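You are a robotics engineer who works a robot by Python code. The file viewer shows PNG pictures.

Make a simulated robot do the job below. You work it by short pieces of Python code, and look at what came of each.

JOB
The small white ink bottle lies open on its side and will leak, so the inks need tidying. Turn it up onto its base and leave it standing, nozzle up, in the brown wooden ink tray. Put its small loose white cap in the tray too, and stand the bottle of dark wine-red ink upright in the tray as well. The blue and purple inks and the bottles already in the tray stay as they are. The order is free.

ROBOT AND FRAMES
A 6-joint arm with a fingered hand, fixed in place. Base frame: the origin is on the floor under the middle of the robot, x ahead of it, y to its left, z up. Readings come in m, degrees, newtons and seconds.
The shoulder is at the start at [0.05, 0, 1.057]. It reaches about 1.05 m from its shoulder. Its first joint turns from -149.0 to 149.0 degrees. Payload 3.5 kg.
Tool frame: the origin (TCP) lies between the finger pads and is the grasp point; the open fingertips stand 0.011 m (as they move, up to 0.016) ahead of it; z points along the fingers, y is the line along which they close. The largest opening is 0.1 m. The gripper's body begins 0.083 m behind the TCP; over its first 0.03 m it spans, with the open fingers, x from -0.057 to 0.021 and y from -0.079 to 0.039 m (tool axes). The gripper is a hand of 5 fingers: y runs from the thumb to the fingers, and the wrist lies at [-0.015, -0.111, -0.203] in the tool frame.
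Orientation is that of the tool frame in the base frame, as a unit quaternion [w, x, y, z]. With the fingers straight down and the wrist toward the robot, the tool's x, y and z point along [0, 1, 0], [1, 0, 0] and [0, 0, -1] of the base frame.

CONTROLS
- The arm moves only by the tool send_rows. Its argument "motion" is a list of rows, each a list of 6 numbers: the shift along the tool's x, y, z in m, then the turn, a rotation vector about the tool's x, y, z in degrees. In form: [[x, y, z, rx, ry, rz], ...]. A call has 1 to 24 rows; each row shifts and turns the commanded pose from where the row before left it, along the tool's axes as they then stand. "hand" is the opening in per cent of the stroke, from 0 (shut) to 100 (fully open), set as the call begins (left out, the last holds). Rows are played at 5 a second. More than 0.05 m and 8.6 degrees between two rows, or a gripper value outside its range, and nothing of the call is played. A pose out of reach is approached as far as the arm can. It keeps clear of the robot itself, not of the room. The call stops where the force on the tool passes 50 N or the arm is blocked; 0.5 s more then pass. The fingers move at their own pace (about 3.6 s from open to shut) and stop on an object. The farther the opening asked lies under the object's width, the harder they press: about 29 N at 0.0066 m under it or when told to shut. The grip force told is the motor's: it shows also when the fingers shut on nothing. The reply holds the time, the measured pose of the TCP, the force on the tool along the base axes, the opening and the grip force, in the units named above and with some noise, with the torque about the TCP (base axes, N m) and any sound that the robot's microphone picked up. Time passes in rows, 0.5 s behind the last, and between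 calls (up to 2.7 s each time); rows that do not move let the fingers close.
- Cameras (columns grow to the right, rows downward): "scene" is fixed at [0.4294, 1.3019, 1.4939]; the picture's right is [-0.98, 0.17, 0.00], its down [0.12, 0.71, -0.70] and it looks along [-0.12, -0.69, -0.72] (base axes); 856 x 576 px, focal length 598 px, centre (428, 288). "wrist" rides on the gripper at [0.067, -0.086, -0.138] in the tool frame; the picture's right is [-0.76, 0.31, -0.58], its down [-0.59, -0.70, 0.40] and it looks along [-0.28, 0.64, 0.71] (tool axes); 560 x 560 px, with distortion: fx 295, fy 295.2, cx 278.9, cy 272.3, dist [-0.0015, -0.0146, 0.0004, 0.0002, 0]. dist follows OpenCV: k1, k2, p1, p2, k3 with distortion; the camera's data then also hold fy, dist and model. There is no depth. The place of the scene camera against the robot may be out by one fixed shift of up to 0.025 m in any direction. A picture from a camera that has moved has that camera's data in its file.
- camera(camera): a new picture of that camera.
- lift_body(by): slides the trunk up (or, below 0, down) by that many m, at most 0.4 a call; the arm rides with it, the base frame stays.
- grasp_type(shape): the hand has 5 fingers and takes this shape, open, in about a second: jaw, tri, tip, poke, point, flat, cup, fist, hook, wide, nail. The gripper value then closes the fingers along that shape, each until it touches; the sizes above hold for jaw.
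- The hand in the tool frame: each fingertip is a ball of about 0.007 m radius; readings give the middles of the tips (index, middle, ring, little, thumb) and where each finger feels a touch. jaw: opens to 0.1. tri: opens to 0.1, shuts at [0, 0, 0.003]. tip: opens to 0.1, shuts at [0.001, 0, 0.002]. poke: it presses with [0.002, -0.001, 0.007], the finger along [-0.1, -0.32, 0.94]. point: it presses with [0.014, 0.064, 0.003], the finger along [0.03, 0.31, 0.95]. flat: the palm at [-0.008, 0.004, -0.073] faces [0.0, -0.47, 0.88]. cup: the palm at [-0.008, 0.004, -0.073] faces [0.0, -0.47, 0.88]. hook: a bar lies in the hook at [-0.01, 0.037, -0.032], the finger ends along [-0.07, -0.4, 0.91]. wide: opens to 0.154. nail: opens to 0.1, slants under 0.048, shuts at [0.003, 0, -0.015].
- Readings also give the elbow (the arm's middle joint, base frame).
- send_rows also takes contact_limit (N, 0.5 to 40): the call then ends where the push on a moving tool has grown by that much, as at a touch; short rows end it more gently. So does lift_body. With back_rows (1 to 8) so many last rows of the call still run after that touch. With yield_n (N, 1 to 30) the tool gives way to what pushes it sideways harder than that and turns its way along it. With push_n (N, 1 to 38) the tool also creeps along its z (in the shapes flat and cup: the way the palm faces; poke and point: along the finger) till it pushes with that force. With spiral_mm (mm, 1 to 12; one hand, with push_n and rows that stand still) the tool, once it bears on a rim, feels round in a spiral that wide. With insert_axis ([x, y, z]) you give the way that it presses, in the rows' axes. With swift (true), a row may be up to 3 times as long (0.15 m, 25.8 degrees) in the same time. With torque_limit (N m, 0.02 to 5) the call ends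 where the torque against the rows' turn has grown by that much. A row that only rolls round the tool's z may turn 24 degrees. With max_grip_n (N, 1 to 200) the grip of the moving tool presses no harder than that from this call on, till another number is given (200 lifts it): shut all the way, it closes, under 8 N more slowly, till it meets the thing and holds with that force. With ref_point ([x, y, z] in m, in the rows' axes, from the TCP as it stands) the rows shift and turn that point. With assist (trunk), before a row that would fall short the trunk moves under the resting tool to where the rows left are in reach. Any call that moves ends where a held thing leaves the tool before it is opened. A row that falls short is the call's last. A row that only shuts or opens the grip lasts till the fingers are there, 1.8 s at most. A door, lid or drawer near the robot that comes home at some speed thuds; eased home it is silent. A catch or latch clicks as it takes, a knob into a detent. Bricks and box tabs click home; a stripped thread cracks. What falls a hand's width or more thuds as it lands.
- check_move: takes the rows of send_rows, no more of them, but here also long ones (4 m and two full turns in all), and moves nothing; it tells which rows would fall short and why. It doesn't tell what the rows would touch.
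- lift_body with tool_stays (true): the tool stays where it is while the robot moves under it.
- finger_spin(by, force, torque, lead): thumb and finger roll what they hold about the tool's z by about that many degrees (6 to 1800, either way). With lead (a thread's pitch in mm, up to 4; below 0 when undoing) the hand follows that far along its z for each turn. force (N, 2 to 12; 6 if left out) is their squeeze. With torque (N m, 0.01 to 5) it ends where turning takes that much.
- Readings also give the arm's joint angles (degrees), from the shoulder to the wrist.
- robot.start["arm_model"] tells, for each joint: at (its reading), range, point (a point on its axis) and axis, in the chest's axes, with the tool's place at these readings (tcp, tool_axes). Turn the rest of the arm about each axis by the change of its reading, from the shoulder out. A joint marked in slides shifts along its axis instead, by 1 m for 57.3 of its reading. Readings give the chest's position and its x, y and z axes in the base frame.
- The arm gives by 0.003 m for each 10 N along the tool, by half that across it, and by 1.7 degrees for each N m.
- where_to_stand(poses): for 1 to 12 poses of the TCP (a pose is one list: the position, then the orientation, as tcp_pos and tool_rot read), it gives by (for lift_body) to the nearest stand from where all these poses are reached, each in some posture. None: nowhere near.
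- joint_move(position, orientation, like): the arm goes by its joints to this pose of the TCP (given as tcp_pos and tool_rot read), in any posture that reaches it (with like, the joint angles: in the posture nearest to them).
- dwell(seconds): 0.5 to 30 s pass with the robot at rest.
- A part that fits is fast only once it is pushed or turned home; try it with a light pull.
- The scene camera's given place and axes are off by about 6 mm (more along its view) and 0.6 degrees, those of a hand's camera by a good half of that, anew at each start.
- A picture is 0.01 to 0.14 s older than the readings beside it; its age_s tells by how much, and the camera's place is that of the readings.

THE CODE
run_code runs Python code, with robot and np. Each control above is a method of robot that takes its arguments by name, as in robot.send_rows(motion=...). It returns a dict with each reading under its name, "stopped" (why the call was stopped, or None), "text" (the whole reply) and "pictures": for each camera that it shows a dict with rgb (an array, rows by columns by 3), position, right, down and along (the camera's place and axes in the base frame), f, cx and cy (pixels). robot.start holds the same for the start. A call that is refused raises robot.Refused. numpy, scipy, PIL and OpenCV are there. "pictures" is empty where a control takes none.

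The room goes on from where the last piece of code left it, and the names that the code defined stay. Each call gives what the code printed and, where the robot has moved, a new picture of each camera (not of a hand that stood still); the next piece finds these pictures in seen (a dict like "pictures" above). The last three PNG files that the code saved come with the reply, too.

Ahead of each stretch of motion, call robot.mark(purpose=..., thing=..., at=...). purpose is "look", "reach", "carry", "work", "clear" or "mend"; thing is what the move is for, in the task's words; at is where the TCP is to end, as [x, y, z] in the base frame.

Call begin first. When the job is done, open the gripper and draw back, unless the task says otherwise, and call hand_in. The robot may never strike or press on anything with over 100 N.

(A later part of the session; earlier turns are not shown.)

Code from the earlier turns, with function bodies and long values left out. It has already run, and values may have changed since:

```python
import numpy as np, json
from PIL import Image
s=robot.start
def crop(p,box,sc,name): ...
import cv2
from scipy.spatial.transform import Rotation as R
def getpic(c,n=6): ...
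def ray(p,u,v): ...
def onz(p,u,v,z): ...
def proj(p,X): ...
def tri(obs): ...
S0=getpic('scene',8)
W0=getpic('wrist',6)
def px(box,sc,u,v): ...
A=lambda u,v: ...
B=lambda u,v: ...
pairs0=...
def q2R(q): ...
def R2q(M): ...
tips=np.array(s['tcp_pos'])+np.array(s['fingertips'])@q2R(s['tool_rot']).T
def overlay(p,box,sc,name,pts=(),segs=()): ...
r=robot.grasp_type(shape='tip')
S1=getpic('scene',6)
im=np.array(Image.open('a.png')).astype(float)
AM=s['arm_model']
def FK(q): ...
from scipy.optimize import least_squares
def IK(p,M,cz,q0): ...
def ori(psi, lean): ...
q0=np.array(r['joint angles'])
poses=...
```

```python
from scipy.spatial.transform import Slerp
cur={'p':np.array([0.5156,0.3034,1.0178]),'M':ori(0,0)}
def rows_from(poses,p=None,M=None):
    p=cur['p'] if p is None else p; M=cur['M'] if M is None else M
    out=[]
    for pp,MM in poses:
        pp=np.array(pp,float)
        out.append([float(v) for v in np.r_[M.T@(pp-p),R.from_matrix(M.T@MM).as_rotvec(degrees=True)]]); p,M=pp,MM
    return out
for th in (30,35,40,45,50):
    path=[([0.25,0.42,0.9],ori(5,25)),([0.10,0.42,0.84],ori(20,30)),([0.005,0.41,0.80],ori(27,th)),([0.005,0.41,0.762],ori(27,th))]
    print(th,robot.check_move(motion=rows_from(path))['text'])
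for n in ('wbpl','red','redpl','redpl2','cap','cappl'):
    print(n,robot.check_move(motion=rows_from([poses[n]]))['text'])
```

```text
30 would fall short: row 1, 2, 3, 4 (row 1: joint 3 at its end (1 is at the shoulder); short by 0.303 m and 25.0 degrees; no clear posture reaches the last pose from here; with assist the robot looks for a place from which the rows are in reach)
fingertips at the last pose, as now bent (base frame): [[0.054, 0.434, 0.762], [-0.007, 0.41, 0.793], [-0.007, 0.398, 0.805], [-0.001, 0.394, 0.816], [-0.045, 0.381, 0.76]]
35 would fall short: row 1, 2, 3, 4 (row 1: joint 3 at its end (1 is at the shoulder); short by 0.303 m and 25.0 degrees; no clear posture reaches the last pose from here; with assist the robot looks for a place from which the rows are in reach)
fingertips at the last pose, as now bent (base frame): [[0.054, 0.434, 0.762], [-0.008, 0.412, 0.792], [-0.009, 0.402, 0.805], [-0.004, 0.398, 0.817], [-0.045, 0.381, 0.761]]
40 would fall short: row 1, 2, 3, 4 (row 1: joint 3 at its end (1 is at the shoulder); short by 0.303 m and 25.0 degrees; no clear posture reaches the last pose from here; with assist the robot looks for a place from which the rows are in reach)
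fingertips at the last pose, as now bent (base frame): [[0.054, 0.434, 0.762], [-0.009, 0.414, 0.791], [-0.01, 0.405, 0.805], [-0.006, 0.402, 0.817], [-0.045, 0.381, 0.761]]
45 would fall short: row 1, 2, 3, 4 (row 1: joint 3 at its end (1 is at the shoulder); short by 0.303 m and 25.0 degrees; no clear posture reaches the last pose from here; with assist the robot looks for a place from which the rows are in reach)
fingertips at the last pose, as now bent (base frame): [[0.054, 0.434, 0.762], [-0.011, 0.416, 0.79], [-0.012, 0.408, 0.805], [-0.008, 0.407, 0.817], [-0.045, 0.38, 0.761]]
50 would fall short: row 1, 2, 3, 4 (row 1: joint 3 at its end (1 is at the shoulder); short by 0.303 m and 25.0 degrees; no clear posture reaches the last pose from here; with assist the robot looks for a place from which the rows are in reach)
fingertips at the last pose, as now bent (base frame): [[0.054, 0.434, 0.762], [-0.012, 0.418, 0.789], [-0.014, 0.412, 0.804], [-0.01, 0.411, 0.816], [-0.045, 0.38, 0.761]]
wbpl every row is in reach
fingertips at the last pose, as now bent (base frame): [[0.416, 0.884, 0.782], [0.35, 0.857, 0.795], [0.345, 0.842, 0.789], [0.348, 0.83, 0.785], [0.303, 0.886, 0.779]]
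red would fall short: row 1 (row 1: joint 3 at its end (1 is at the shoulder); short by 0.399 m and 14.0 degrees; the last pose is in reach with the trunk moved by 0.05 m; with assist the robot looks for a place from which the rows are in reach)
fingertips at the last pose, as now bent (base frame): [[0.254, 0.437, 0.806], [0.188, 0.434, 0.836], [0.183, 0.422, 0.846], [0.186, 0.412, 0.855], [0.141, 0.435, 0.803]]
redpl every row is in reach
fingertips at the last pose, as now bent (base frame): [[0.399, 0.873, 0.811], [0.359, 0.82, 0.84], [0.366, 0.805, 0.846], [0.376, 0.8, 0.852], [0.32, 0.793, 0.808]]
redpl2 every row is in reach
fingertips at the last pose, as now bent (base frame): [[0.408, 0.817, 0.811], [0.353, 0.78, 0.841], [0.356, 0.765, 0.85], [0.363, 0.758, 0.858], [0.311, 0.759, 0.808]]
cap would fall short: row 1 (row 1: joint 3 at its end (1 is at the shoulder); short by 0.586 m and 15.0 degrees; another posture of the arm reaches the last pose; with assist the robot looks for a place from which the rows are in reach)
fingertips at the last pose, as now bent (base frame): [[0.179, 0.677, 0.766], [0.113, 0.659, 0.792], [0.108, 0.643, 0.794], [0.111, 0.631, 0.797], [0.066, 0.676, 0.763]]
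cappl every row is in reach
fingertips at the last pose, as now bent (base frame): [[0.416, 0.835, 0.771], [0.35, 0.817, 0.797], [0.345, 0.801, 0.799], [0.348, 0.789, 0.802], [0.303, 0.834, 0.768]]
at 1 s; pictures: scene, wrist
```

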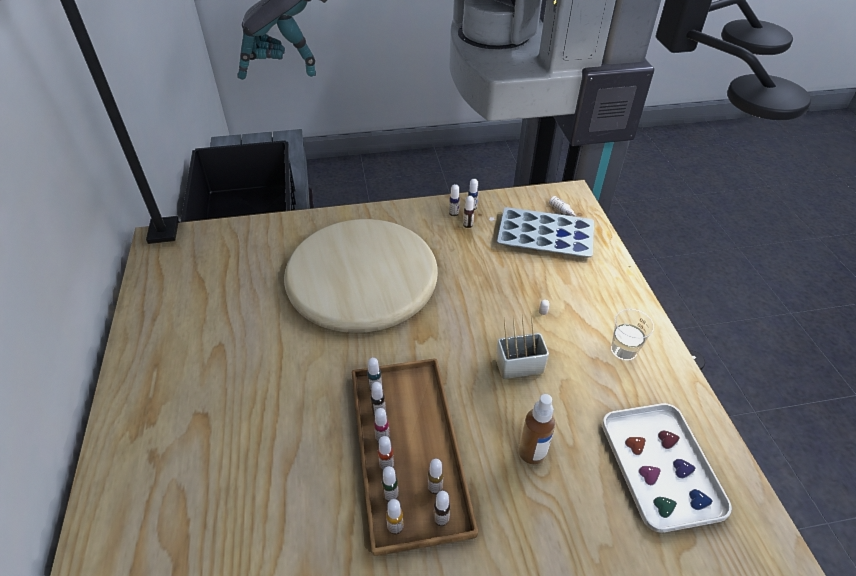

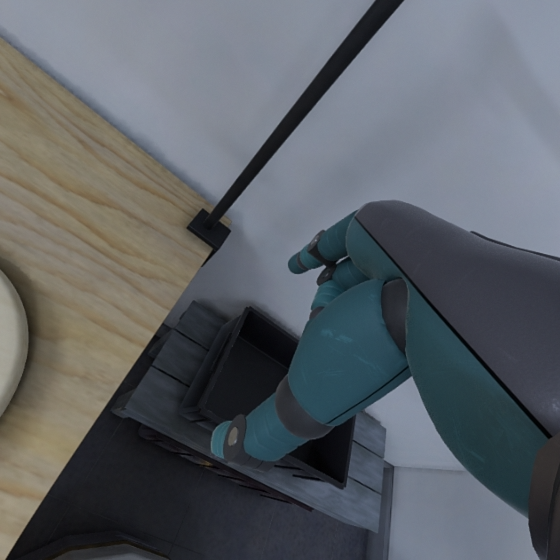

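```python
def cm(path):
    t=robot.check_move(motion=rows_from(path))['text']; return t.split('\nfingertips')[0]
pre=[([0.42,0.5,0.95],ori(5,5)),([0.2,0.6,0.88],ori(15,10))]
for th in (20,25,30,35,40,45):
    path=pre+[([0.005,0.55,0.78],ori(27,10)),([0.005,0.55,0.762],ori(27,th)),([0.005,0.41,0.762],ori(27,th))]
    print(th,IK(np.array(path[-1][0]),path[-1][1],1.057,q0).round(1),cm(path))
# wrist limit map
for q6 in (-150,-120,-90,-60,-30,0,30,60,75,90,120,150):
    ok=None
    for q5 in (-80,-90,-95,-100,-105,-110,-114):
        ps=[]
        for q in ([-39,100,0,6,-22,-60,(37+q6)/2],[-39,100,0,6,-22,-60,q6],[-39,100,0,6,-22,q5,q6]):
            p,M=FK(q); ps.append((p+[0,0,1.057],M))
        t=cm(ps)
        if t.startswith('every'): ok=q5
        else: break
    print(q6,ok,t[:130])
```

```text
20 [-112.5   77.3    0.    -1.4  -38.5  -93.2   82.1] would fall short: row 3, 4, 5 (row 3: the arm would meet the robot's body; short by 0.114 m and 6.0 degrees; no clear posture reaches the last pose from here; with assist the robot looks for a place from which the rows are in reach)
25 [-112.7   77.1    0.    -0.4  -39.1  -97.1   79.3] would fall short: row 3, 4, 5 (row 3: the arm would meet the robot's body; short by 0.114 m and 6.0 degrees; no clear posture reaches the last pose from here; with assist the robot looks for a place from which the rows are in reach)
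30 [-112.9   76.7    0.     0.6  -39.8 -100.8   76.5] would fall short: row 3, 4, 5 (row 3: the arm would meet the robot's body; short by 0.114 m and 6.0 degrees; no clear posture reaches the last pose from here; with assist the robot looks for a place from which the rows are in reach)
35 [-113.    76.2    0.     1.6  -40.8 -104.3   73.7] would fall short: row 3, 4, 5 (row 3: the arm would meet the robot's body; short by 0.114 m and 6.0 degrees; no clear posture reaches the last pose from here; with assist the robot looks for a place from which the rows are in reach)
40 [-113.1   75.5    0.     2.5  -41.9 -107.7   70.9] would fall short: row 3, 4, 5 (row 3: the arm would meet the robot's body; short by 0.114 m and 6.0 degrees; no clear posture reaches the last pose from here; with assist the robot looks for a place from which the rows are in reach)
45 [-113.2   74.8    0.     3.5  -43.1 -111.    68. ] would fall short: row 3, 4, 5 (row 3: the arm would meet the robot's body; short by 0.114 m and 6.0 degrees; no clear posture reaches the last pose from here; with assist the robot looks for a place from which the rows are in reach)
-150 -114 every row is in reach
-120 -114 every row is in reach
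-90 -80 would fall short: row 3 (row 3: the arm would meet the robot's body; short by 0.004 m and 1.0 degrees; the last pose is in reach w
-60 -95 would fall short: row 3 (row 3: the arm would meet the robot's body; short by 0.025 m and 6.0 degrees; the last pose is in reach w
-30 -114 every row is in reach
0 -114 every row is in reach
30 -114 every row is in reach
60 -114 every row is in reach
75 -114 every row is in reach
90 -114 every row is in reach
120 -114 every row is in reach
150 -114 every row is in reach
at 1 s; pictures: scene, wrist
```

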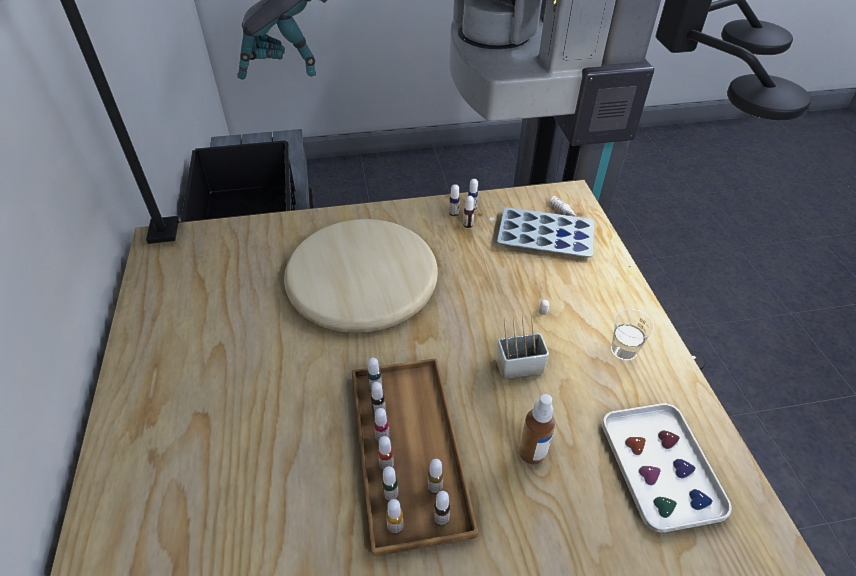

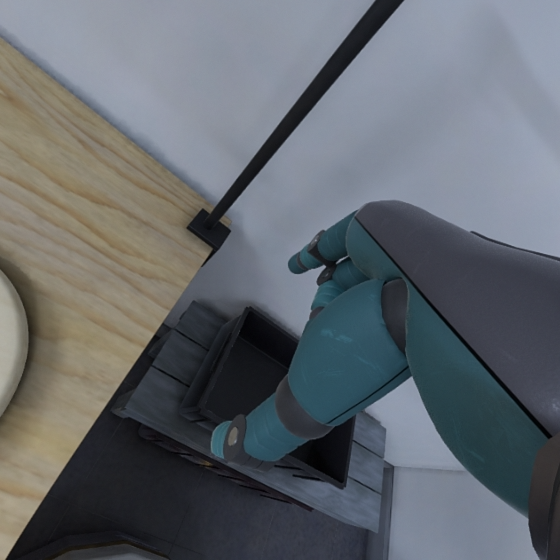

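```python
for q2 in (60,70,78,85,95):
  for q3 in (0.5,5,10):
    ps=[]
    q1s=[-39,-47,-55,-63,-71,-79,-86]+list(range(-90,-122,-2))
    for q1 in q1s:
        p,M=FK([q1,q2,0,q3 if q1<-85 else max(q3,2),-22,-70,37]); ps.append((p+[-0.0005,0.0007,1.057],M))
    t=cm(ps)
    import re
    m=re.search(r'row (\d+)',t)
    print(q2,q3,q1s[int(m.group(1))-1] if m else None,t[t.find('('):][:170])
```

```text
60 0.5 -39 (row 1: joint 3 at its end (1 is at the shoulder); short by 0.455 m and 39.0 degrees; no clear posture reaches the last pose from here; with assist the robot looks for a 
60 5 -39 (row 1: joint 3 at its end (1 is at the shoulder); short by 0.463 m and 39.0 degrees; no clear posture reaches the last pose from here; with assist the robot looks for a 
60 10 -63 (row 4: the arm would meet the robot's body; short by 0.063 m and 7.0 degrees; no clear posture reaches the last pose from here; with assist the robot looks for a place f
70 0.5 -39 (row 1: joint 3 at its end (1 is at the shoulder); short by 0.35 m and 29.0 degrees; no clear posture reaches the last pose from here; with assist the robot looks for a p
70 5 -98 (row 12: the arm would meet the robot's body; short by 0.018 m and 2.0 degrees; no clear posture reaches the last pose from here; with assist the robot looks for a place 
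70 10 -98 (row 12: the arm would meet the robot's body; short by 0.023 m and 2.0 degrees; no clear posture reaches the last pose from here; with assist the robot looks for a place 
78 0.5 -39 (row 1: joint 3 at its end (1 is at the shoulder); short by 0.259 m and 20.0 degrees; no clear posture reaches the last pose from here; with assist the robot looks for a 
78 5 -98 (row 12: the arm would meet the robot's body; short by 0.02 m and 2.0 degrees; no clear posture reaches the last pose from here; with assist the robot looks for a place f
78 10 -98 (row 12: the arm would meet the robot's body; short by 0.023 m and 2.0 degrees; no clear posture reaches the last pose from here; with assist the robot looks for a place 
85 0.5 -98 (row 12: the arm would meet the robot's body; short by 0.018 m and 2.0 degrees; no clear posture reaches the last pose from here; with assist the robot looks for a place 
85 5 -98 (row 12: the arm would meet the robot's body; short by 0.021 m and 2.0 degrees; no clear posture reaches the last pose from here; with assist the robot looks for a place 
85 10 -98 (row 12: the arm would meet the robot's body; short by 0.024 m and 2.0 degrees; no clear posture reaches the last pose from here; with assist the robot looks for a place 
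95 0.5 -98 (row 12: the arm would meet the robot's body; short by 0.02 m and 2.0 degrees; no clear posture reaches the last pose from here; with assist the robot looks for a place f
95 5 -98 (row 12: the arm would meet the robot's body; short by 0.023 m and 2.0 degrees; no clear posture reaches the last pose from here; with assist the robot looks for a place 
95 10 -98 (row 12: the arm would meet the robot's body; short by 0.026 m and 2.0 degrees; no clear posture reaches the last pose from here; with assist the robot looks for a place
at 1 s; pictures: scene, wrist
```

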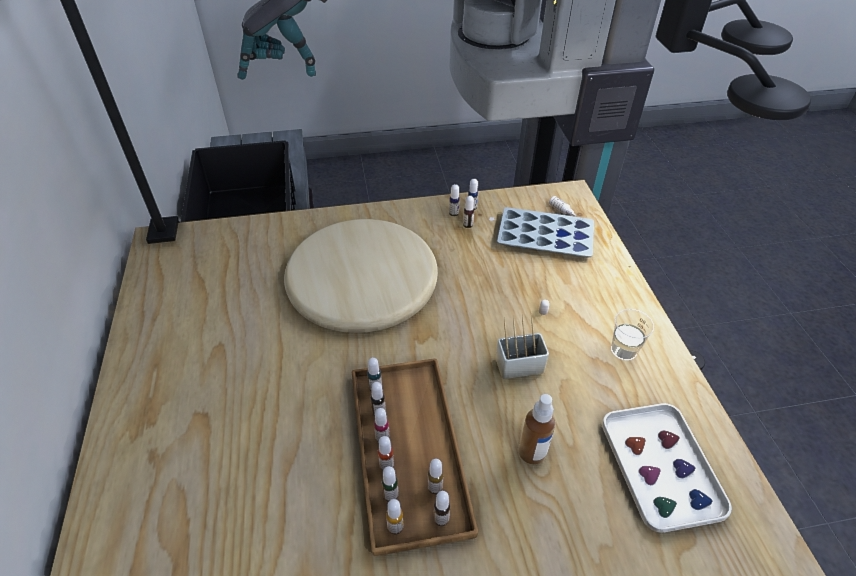

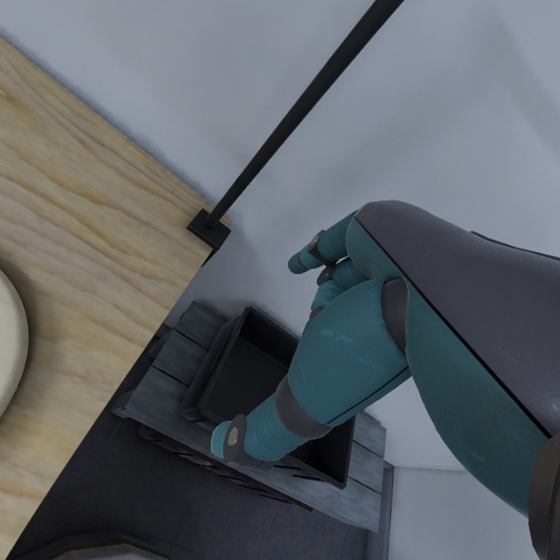

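```python
qg=np.array([-88,70,0,3,35,-90,-100.])
for psi in (197,207,217):
  for th in (0,10,20,25,30,35,40):
    p=np.array([0.005,0.41,0.762]);M=ori(psi,-th)
    print(psi,th,[IK(p,M,cz,qg).round(1) for cz in (1.057,1.21)], robot.where_to_stand(poses=[list(p)+R2q(M)])['text'])
lim={}
for q6 in range(-125,-30,5):
    lo,hi=-70,-115
    for it in range(6):
        q5=(lo+hi)/2
        ps=[]
        for q in ([-39,100,0,6,-22,-60,(37+q6)/2],[-39,100,0,6,-22,-60,q6],[-39,100,0,6,-22,q5,q6]):
            p,M=FK(q); ps.append((p+[0,0,1.057],M))
        if cm(ps).startswith('every'): lo=q5
        else: hi=q5
    lim[q6]=round(lo,1)
print(lim)
```

```text
197 0 [array([ -83. ,   78.6,    0. ,   -0.5,   33.4,  -94.8, -115.9]), array([ -83. ,   61.9,    0. ,    2.4,   33.8,  -80.8, -125.2])] by: 0.1
197 10 [array([ -84.7,   78.7,    0. ,    1.3,   30.9, -101.3, -108.9]), array([ -84.7,   63. ,    0. ,    4.2,   30.2,  -87.8, -116.9])] by: 0.0
197 20 [array([ -86.1,   78.1,    0. ,    3.2,   29.2, -107.9, -102.5]), array([ -86.1,   63.4,    0. ,    6.1,   27.7,  -94.8, -109.7])] by: 0.1
197 25 [array([ -86.7,   77.6,    0. ,    4.1,   28.6, -111.1,  -99.5]), array([ -86.7,   63.3,    0. ,    7.1,   26.8,  -98.4, -106.4])] by: None
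197 30 [array([ -87.2,   77. ,    0. ,    5.1,   28.2, -114.2,  -96.5]), array([ -87.2,   63.1,    0. ,    8.1,   26.1, -101.8, -103.2])] by: None
197 35 [array([ -87.7,   76.3,    0. ,    5.9,   27.9, -117.3,  -93.6]), array([ -87.7,   62.8,    0. ,    9. ,   25.5, -105.3, -100.1])] by: None
197 40 [array([ -88.1,   75.5,    0. ,    6.8,   27.8, -120.4,  -90.7]), array([ -88.1,   62.4,    0. ,   10. ,   25.2, -108.7,  -97.1])] by: None
207 0 [array([ -84.4,   79. ,    0. ,    0.4,   30.9,  -99.6, -122.9]), array([ -84.4,   62.7,    0. ,    3.2,   30.5,  -85.6, -131.2])] by: 0.0
207 10 [array([ -86.6,   79. ,    0. ,    2.1,   27.7, -105.5, -115.9]), array([ -86.5,   63.6,    0. ,    4.9,   26.6,  -91.8, -123. ])] by: 0.0
207 20 [array([ -88.4,   78.4,    0. ,    3.9,   25.2, -111.5, -109.5]), array([ -88.4,   63.8,    0. ,    6.7,   23.6,  -98.3, -115.7])] by: 0.1
207 25 [array([ -89.2,   77.9,    0. ,    4.7,   24.3, -114.5, -106.5]), array([ -89.2,   63.7,    0. ,    7.6,   22.4, -101.6, -112.4])] by: 0.1
207 30 [array([ -89.9,   77.2,    0. ,    5.6,   23.5, -117.5, -103.6]), array([ -89.9,   63.5,    0. ,    8.6,   21.4, -104.9, -109.2])] by: None
207 35 [array([ -90.5,   76.5,    0. ,    6.5,   22.8, -120.5, -100.7]), array([ -90.5,   63.2,    0. ,    9.5,   20.6, -108.1, -106.1])] by: None
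207 40 [array([ -91.1,   75.7,    0. ,    7.3,   22.3, -123.5,  -97.9]), array([ -91.1,   62.7,    0. ,   10.4,   19.9, -111.4, -103.1])] by: None
217 0 [array([ -86.1,   79.3,    0. ,    1.1,   27.9, -103.9, -130.1]), array([ -86. ,   63.4,    0. ,    4. ,   27. ,  -89.8, -137.5])] by: 0.0
217 10 [array([ -88.6,   79.2,    0. ,    2.7,   24. , -109.1, -123.2]), array([ -88.6,   64.1,    0. ,    5.5,   22.7,  -95.2, -129.3])] by: 0.0
217 20 [array([ -90.8,   78.6,    0. ,    4.3,   20.8, -114.6, -116.9]), array([ -90.8,   64.2,    0. ,    7.2,   19.2, -101.1, -122.1])] by: 0.0
217 25 [array([ -91.7,   78. ,    0. ,    5.2,   19.5, -117.4, -113.9]), array([ -91.7,   64. ,    0. ,    8. ,   17.8, -104.2, -118.7])] by: 0.1
217 30 [array([ -92.6,   77.4,    0. ,    6. ,   18.2, -120.2, -111.1]), array([ -92.6,   63.8,    0. ,    8.9,   16.4, -107.2, -115.5])] by: 0.1
217 35 [array([ -93.4,   76.6,    0. ,    6.8,   17.1, -123. , -108.3]), array([ -93.4,   63.4,    0. ,    9.8,   15.3, -110.3, -112.4])] by: None
217 40 [array([ -94.1,   75.8,    0. ,    7.5,   16.2, -125.8, -105.6]), array([ -94.1,   62.9,    0. ,   10.6,   14.3, -113.4, -109.5])] by: None
{-125: -114.3, -120: -114.3, -115: -114.3, -110: -114.3, -105: -108.0, -100: -98.8, -95: -92.5, -90: -89.7, -85: -88.3, -80: -88.3, -75: -89.7, -70: -91.1, -65: -92.5, -60: -94.6, -55: -97.4, -50: -100.9, -45: -106.6, -40: -114.3, -35: -114.3}
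at 1 s; pictures: scene, wrist
```

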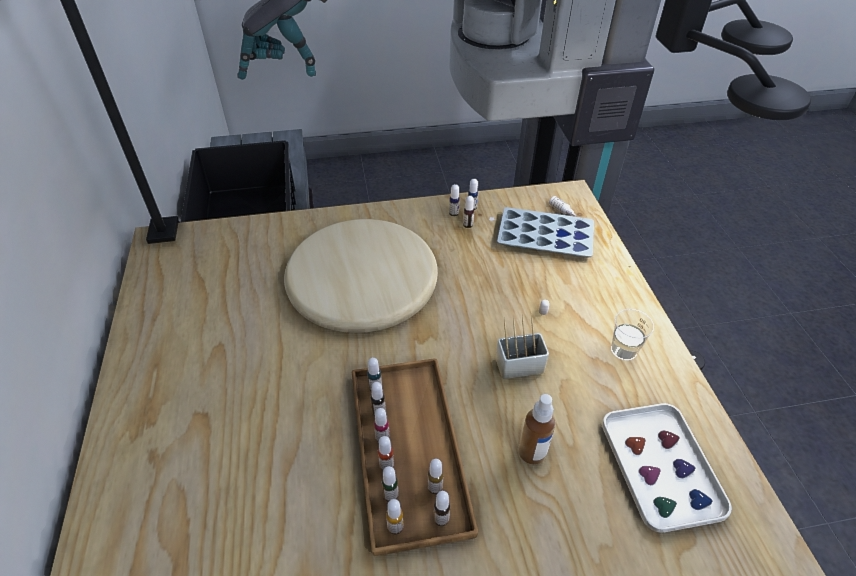

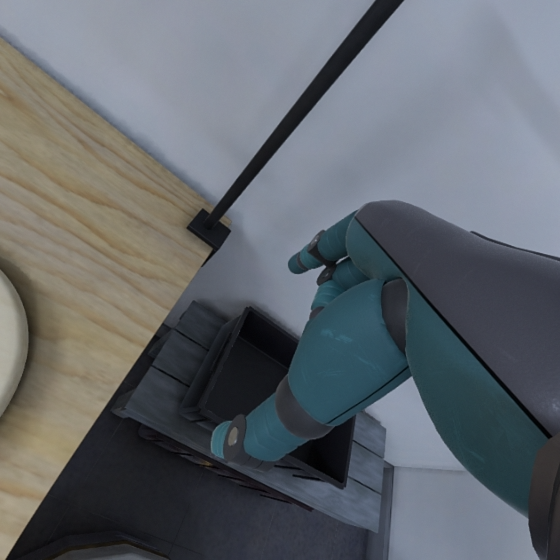

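```python
from scipy.interpolate import PchipInterpolator
cur={'p':np.array([0.5156,0.3034,1.0178]),'M':ori(0,0),'w':np.array([0.5156,0.3034,1.0178,0,0]),'q':q0,'cz':1.057}
def plan(wps,v=0.04,w=7.5,ease=True,start=None):
    W=np.array([cur['w'] if start is None else start]+[list(x) for x in wps],float)
    d=[max(np.linalg.norm(b[:3]-a[:3])/v,R.from_matrix(ori(*a[3:]).T@ori(*b[3:])).magnitude()*57.3/w,1e-3) for a,b in zip(W,W[1:])]
    t=np.r_[0,np.cumsum(d)]; f=PchipInterpolator(t,W)
    tt=np.linspace(0,t[-1],400);X=f(tt)
    ds=[max(np.linalg.norm(b[:3]-a[:3])/v,R.from_matrix(ori(*a[3:]).T@ori(*b[3:])).magnitude()*57.3/w,1e-9) for a,b in zip(X,X[1:])]
    S=np.r_[0,np.cumsum(ds)]
    n=1
    while True:
        k=np.arange(n); sp=np.minimum(1,np.minimum((k+1)/2.5,(n-k)/3.0)) if ease else np.ones(n)
        if sp.sum()>=S[-1]-1e-6: break
        n+=1
    return f(np.interp(np.cumsum(sp)/sp.sum()*S[-1],S,tt))
def P2(X): return [(x[:3],ori(*x[3:])) for x in X]
def show(X,cz=None,step=2,q=None):
    q=cur['q'] if q is None else q
    for i,x in enumerate(X):
        M=ori(*x[3:]); q=IK(x[:3],M,cz or cur['cz'],q)
        if i%step==0 or i==len(X)-1: print(i,x.round(3),q.round(0),'wrist',(x[:3]+M@[-0.015,-0.111,-0.203]).round(3),'cam',(x[:3]+M@[0.067,-0.086,-0.138]).round(3))
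def upd(r):
    cur['q']=np.array(r['joint angles']);cur['cz']=r['chest position'][2];cur['r']=r
def go(X,**kw):
    for i in range(0,len(X),24):
        Y=X[i:i+24]
        r=robot.send_rows(motion=rows_from(P2(Y)),**kw); upd(r)
        if r['stopped']:
            cur['p']=np.array(r['tcp_pos']);cur['M']=q2R(r['tool_rot']);M=cur['M']
            psi=np.degrees(np.arctan2(M[1,1],M[0,1]));psi+=360*round((Y[-1][3]-psi)/360)
            cur['w']=np.r_[cur['p'],psi,np.degrees(np.arctan2(-M[2,0],-M[2,2]))];break
        cur['w']=Y[-1].copy();cur['p']=Y[-1][:3].copy();cur['M']=ori(*Y[-1][3:])
    print(r['text']);print('stopped:',r['stopped'],'cmd',cur['w'],'err',np.array(r['tcp_pos'])-cur['p'],R.from_matrix(cur['M'].T@q2R(r['tool_rot'])).as_rotvec(degrees=True))
    return r
views={}
def snap(n):
    views[n]={'W':getpic('wrist',5),'S':getpic('scene',5),'r':cur['r']}; return views[n]['S'],views[n]['W']
X=plan([[0.48,0.50,0.98,42,0],[0.30,0.62,0.95,95,0]])
show(X); t=cm(P2(X)); print(t)
X2=plan([[0.17,0.57,0.91,150,-3],[0.07,0.48,0.88,192,-10]],start=X[-1]); show(X2,1.21,q=np.array([-60,90,0,5,0,-60,-30]))
if t.startswith('every'):
    robot.mark(purpose='reach',thing='small white ink bottle',at=[0.005,0.41,0.762])
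    r=go(X,hand=40); snap('v1')
```

```text
0 [0.515 0.319 1.015 2.665 0.   ] [-40. 109.   0.   1. -22. -79.  36.] wrist [0.405 0.298 1.218] cam [0.426 0.382 1.153]
2 [ 0.51   0.387  1.002 15.216  0.   ] [-44. 107.   0.   2. -18. -74.  29.] wrist [0.406 0.343 1.205] cam [0.409 0.429 1.14 ]
4 [ 0.496  0.455  0.989 29.722  0.   ] [-48. 104.   0.   4. -11. -69.  19.] wrist [0.407 0.387 1.192] cam [0.388 0.471 1.127]
6 [ 0.477  0.507  0.978 44.228  0.   ] [-50. 103.   0.   5.  -4. -66.   6.] wrist [0.408 0.419 1.181] cam [0.368 0.495 1.116]
8 [ 0.445  0.549  0.969 58.734  0.   ] [-52. 101.   0.   6.   4. -65.  -7.] wrist [0.4   0.447 1.172] cam [0.343 0.511 1.107]
10 [ 0.396  0.585  0.96  73.241  0.   ] [-56. 100.   0.   6.  12. -65. -19.] wrist [0.378 0.475 1.163] cam [0.307 0.522 1.098]
12 [ 0.334  0.612  0.953 87.747  0.   ] [-60. 100.   0.   6.  18. -67. -30.] wrist [0.345 0.5   1.156] cam [0.264 0.528 1.091]
14 [ 0.3   0.62  0.95 95.    0.  ] [-62.  99.   0.   6.  21. -68. -35.] wrist [0.325 0.511 1.153] cam [0.241 0.528 1.088]
every row is in reach
0 [ 0.293  0.619  0.948 97.961 -0.012] [-62.  84.   0.   6.  25. -56. -45.] wrist [0.323 0.511 1.151] cam [0.239 0.525 1.086]
2 [  0.262   0.612   0.938 111.28   -0.346] [-63.  83.   0.   6.  31. -61. -59.] wrist [0.317 0.515 1.141] cam [0.231 0.508 1.076]
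4 [  0.227   0.599   0.927 126.062  -1.145] [-64.  82.   0.   6.  35. -68. -71.] wrist [0.307 0.52  1.13 ] cam [0.225 0.491 1.067]
6 [  0.192   0.582   0.917 140.826  -2.24 ] [-66.  81.   0.   6.  37. -76. -82.] wrist [0.292 0.529 1.119] cam [0.22  0.48  1.057]
8 [  0.157   0.562   0.906 155.572  -3.551] [-68.  80.   0.   7.  37. -83. -92.] wrist [0.269 0.541 1.108] cam [0.211 0.473 1.048]
10 [  0.122   0.534   0.895 170.221  -5.67 ] [ -71.   79.    0.    6.   36.  -91. -100.] wrist [0.237 0.55  1.096] cam [0.198 0.467 1.039]
12 [  0.087   0.499   0.885 184.76   -8.461] [ -75.   77.    0.    6.   32.  -98. -108.] wrist [0.194 0.553 1.084] cam [0.177 0.46  1.031]
14 [  0.07   0.48   0.88 192.   -10.  ] [ -78.   77.    0.    6.   30. -100. -111.] wrist [0.168 0.552 1.077] cam [0.163 0.457 1.028]
time_s: 5.0
tcp_pos: [0.3005, 0.6189, 0.9516]
tool_rot: [0.0, -0.044, 0.999, -0.001]
force: [0.3, 0.5, -0.4]
ft_torque: [0.02, 0.0, -0.02]
width: 0.0407
grasp_force: 0.0
shape: tip
fingertips: [[0.0002, 0.026, 0.0036], [-0.0086, -0.0119, -0.0314], [-0.024, -0.0169, -0.0411], [-0.0329, -0.0162, -0.0485], [0.0007, -0.028, 0.0036]]
joint angles: [-61.4, 99.6, 0.0, 6.1, 21.0, -68.9, -35.8]
elbow: [0.2784, 0.421, 1.1412]
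joints allow a turn about the tool's z of: [140.0, -30.0]
trunk travel left (down, up): [-0.552, 0.158]
chest position: [-0.0012, 0.0012, 1.0568]
chest axes: [[1.0, 0.0, 0.0013], [0.0, 1.0, -0.0018], [-0.0013, 0.0018, 1.0]]
stopped: None cmd [ 0.3   0.62  0.95 95.    0.  ] err [ 0.0005 -0.0011  0.0016] [ 0.1145  0.005  -0.0438]
at 5 s; pictures: scene, wrist
```

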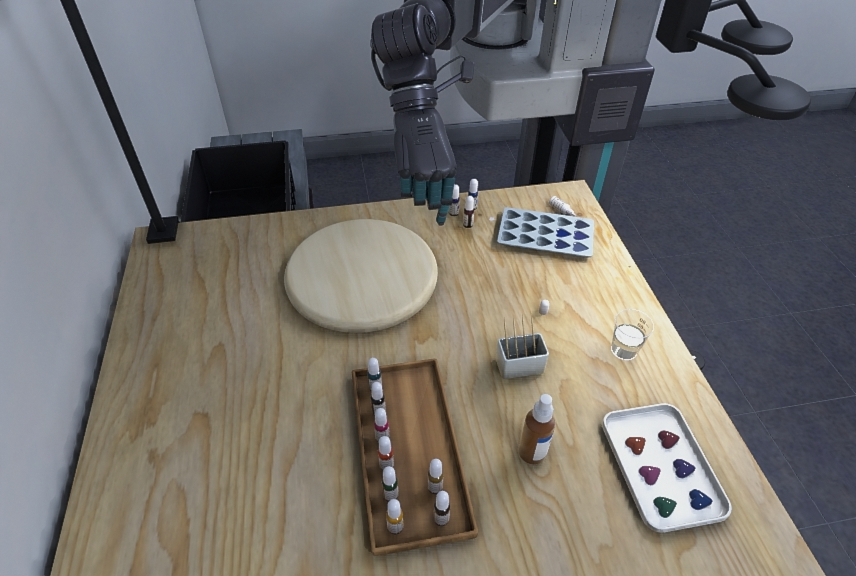

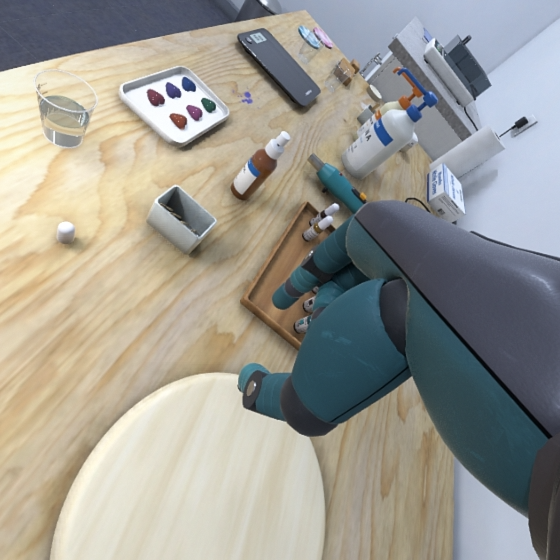

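```python
crop(views['v1']['S'],(360,0,500,230),5,'a.png')
r=robot.lift_body(by=0.155,tool_stays=True);upd(r);print(r['text'])
X=plan([[0.17,0.56,0.905,150,-2],[0.06,0.47,0.87,194,-10]]); t=cm(P2(X)); print(t)
if t.startswith('every') and not r['stopped']:
    r=go(X); S,W=snap('v2')
```

```text
time_s: 7.9
tcp_pos: [0.3013, 0.6195, 0.9505]
tool_rot: [0.0, -0.044, 0.999, -0.001]
force: [-0.1, -0.5, 0.1]
ft_torque: [0.0, 0.0, -0.01]
width: 0.0407
grasp_force: 0.1
shape: tip
fingertips: [[0.0002, 0.026, 0.0036], [-0.0086, -0.0119, -0.0314], [-0.024, -0.0169, -0.0411], [-0.0329, -0.0162, -0.0485], [0.0007, -0.028, 0.0036]]
joint angles: [-61.4, 84.3, 0.0, 5.8, 24.2, -54.8, -42.4]
elbow: [0.277, 0.4205, 1.1642]
trunk travel left (down, up): [-0.707, 0.003]
chest position: [-0.0014, 0.0029, 1.2109]
chest axes: [[1.0, 0.0, 0.0013], [0.0, 1.0, -0.0019], [-0.0013, 0.0019, 1.0]]
every row is in reach
time_s: 11.5
tcp_pos: [0.0602, 0.4697, 0.8707]
tool_rot: [0.052, 0.785, -0.613, 0.069]
force: [0.0, -0.3, 1.6]
ft_torque: [-0.02, 0.02, 0.01]
width: 0.0407
grasp_force: 0.1
shape: tip
fingertips: [[0.0002, 0.026, 0.0036], [-0.0086, -0.0119, -0.0314], [-0.024, -0.0169, -0.0411], [-0.0329, -0.0162, -0.0485], [0.0007, -0.028, 0.0036]]
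joint angles: [-78.7, 75.5, 0.0, 5.2, 29.5, -99.9, -113.3]
elbow: [0.1417, 0.4496, 1.0952]
joints allow a turn about the tool's z of: [40.0, -30.0]
trunk travel left (down, up): [-0.707, 0.003]
chest position: [-0.0019, 0.0028, 1.2109]
chest axes: [[1.0, 0.0, 0.0017], [0.0, 1.0, -0.0019], [-0.0017, 0.0019, 1.0]]
stopped: None cmd [  0.06   0.47   0.87 194.   -10.  ] err [ 0.0002 -0.0003  0.0007] [ 0.1742 -0.0857 -0.0128]
at 11 s; pictures: scene, wrist, a.png
```

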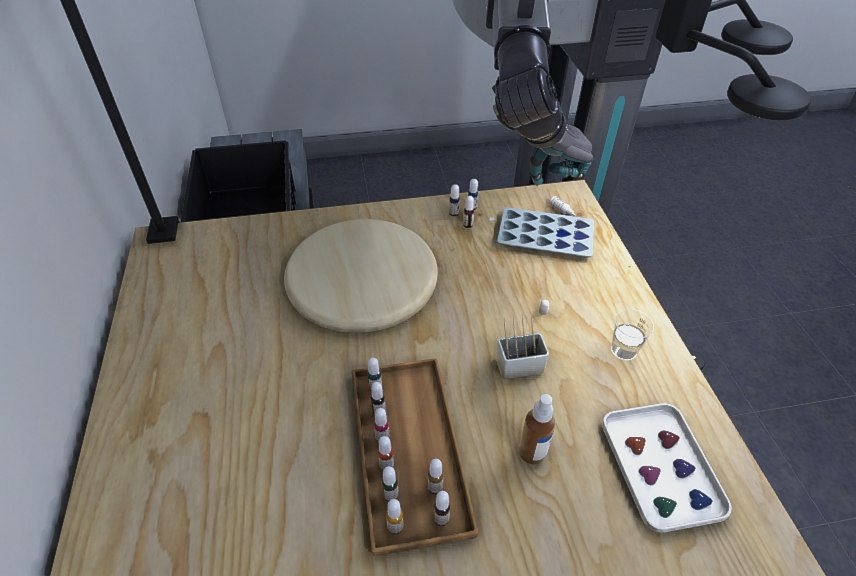

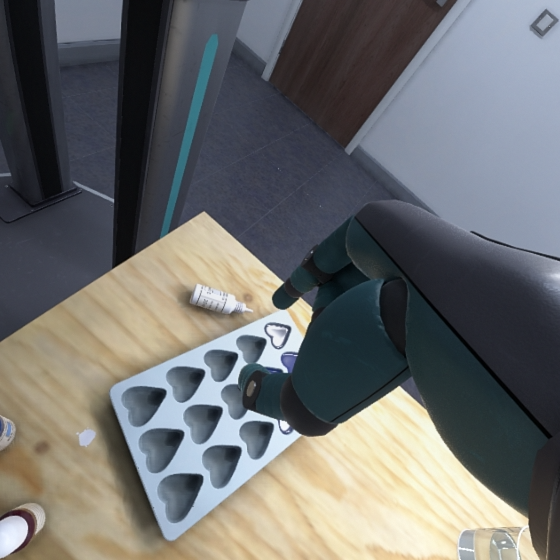

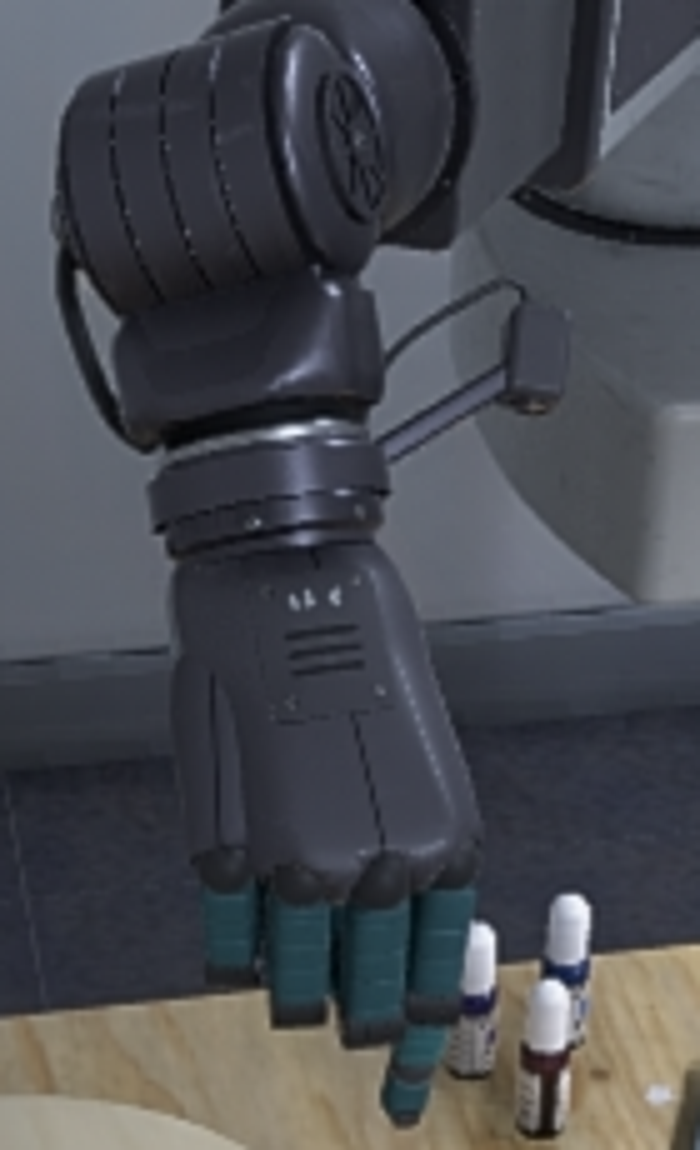

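```python
par=np.zeros(13);par[12]=0.752
def corr(p,par_=None):
    a=par if par_ is None else par_
    d=a[6:12] if 'dist' in p else a[0:6]
    C=np.stack([p['right'],p['down'],p['along']],1); u,_,vt=np.linalg.svd(C);C=u@vt
    q=dict(p); q['position']=p['position']+C@d[:3]; C=C@R.from_rotvec(d[3:]).as_matrix()
    q['right'],q['down'],q['along']=C.T; return q
GX,GY,RES=(-0.12,0.86),(0.30,1.15),0.001
def handmask():
    m=np.ones((560,560),'uint8')
    cv2.fillPoly(m,[np.array([(262,300),(275,245),(370,190),(560,245),(560,560),(520,530),(440,470),(400,400),(330,445),(280,445),(228,410),(228,355)])],0); return m
def ortho(p,z,mask=None):
    xs=np.arange(*GX,RES);ys=np.arange(*GY,RES);XX,YY=np.meshgrid(xs,ys)
    Pn=np.stack([XX.ravel(),YY.ravel(),np.full(XX.size,z)],1)
    uv=proj(p,Pn).reshape(*XX.shape,2).astype('float32')
    D=Pn-p['position']; ok=((D@p['along'])/np.linalg.norm(D,axis=1)>0.55).reshape(XX.shape)
    im=cv2.remap(p['rgb'],uv[...,0],uv[...,1],cv2.INTER_CUBIC)
    m0=(handmask() if 'dist' in p else np.ones(p['rgb'].shape[:2],'uint8')) if mask is None else mask
    m=cv2.remap(m0,uv[...,0],uv[...,1],cv2.INTER_NEAREST)*ok
    return im*m[...,None].astype('uint8'),m
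o=[ortho(corr(p),par[12])[0] for p in (S0,W0,views['v1']['W'],views['v2']['W'])]
Image.fromarray(np.vstack([np.hstack(o[:2]),np.hstack(o[2:])])).save('a.png')
crop(views['v2']['W'],(175,265,295,355),9,'b.png')
```

```text
at 11 s; pictures: a.png, b.png
```

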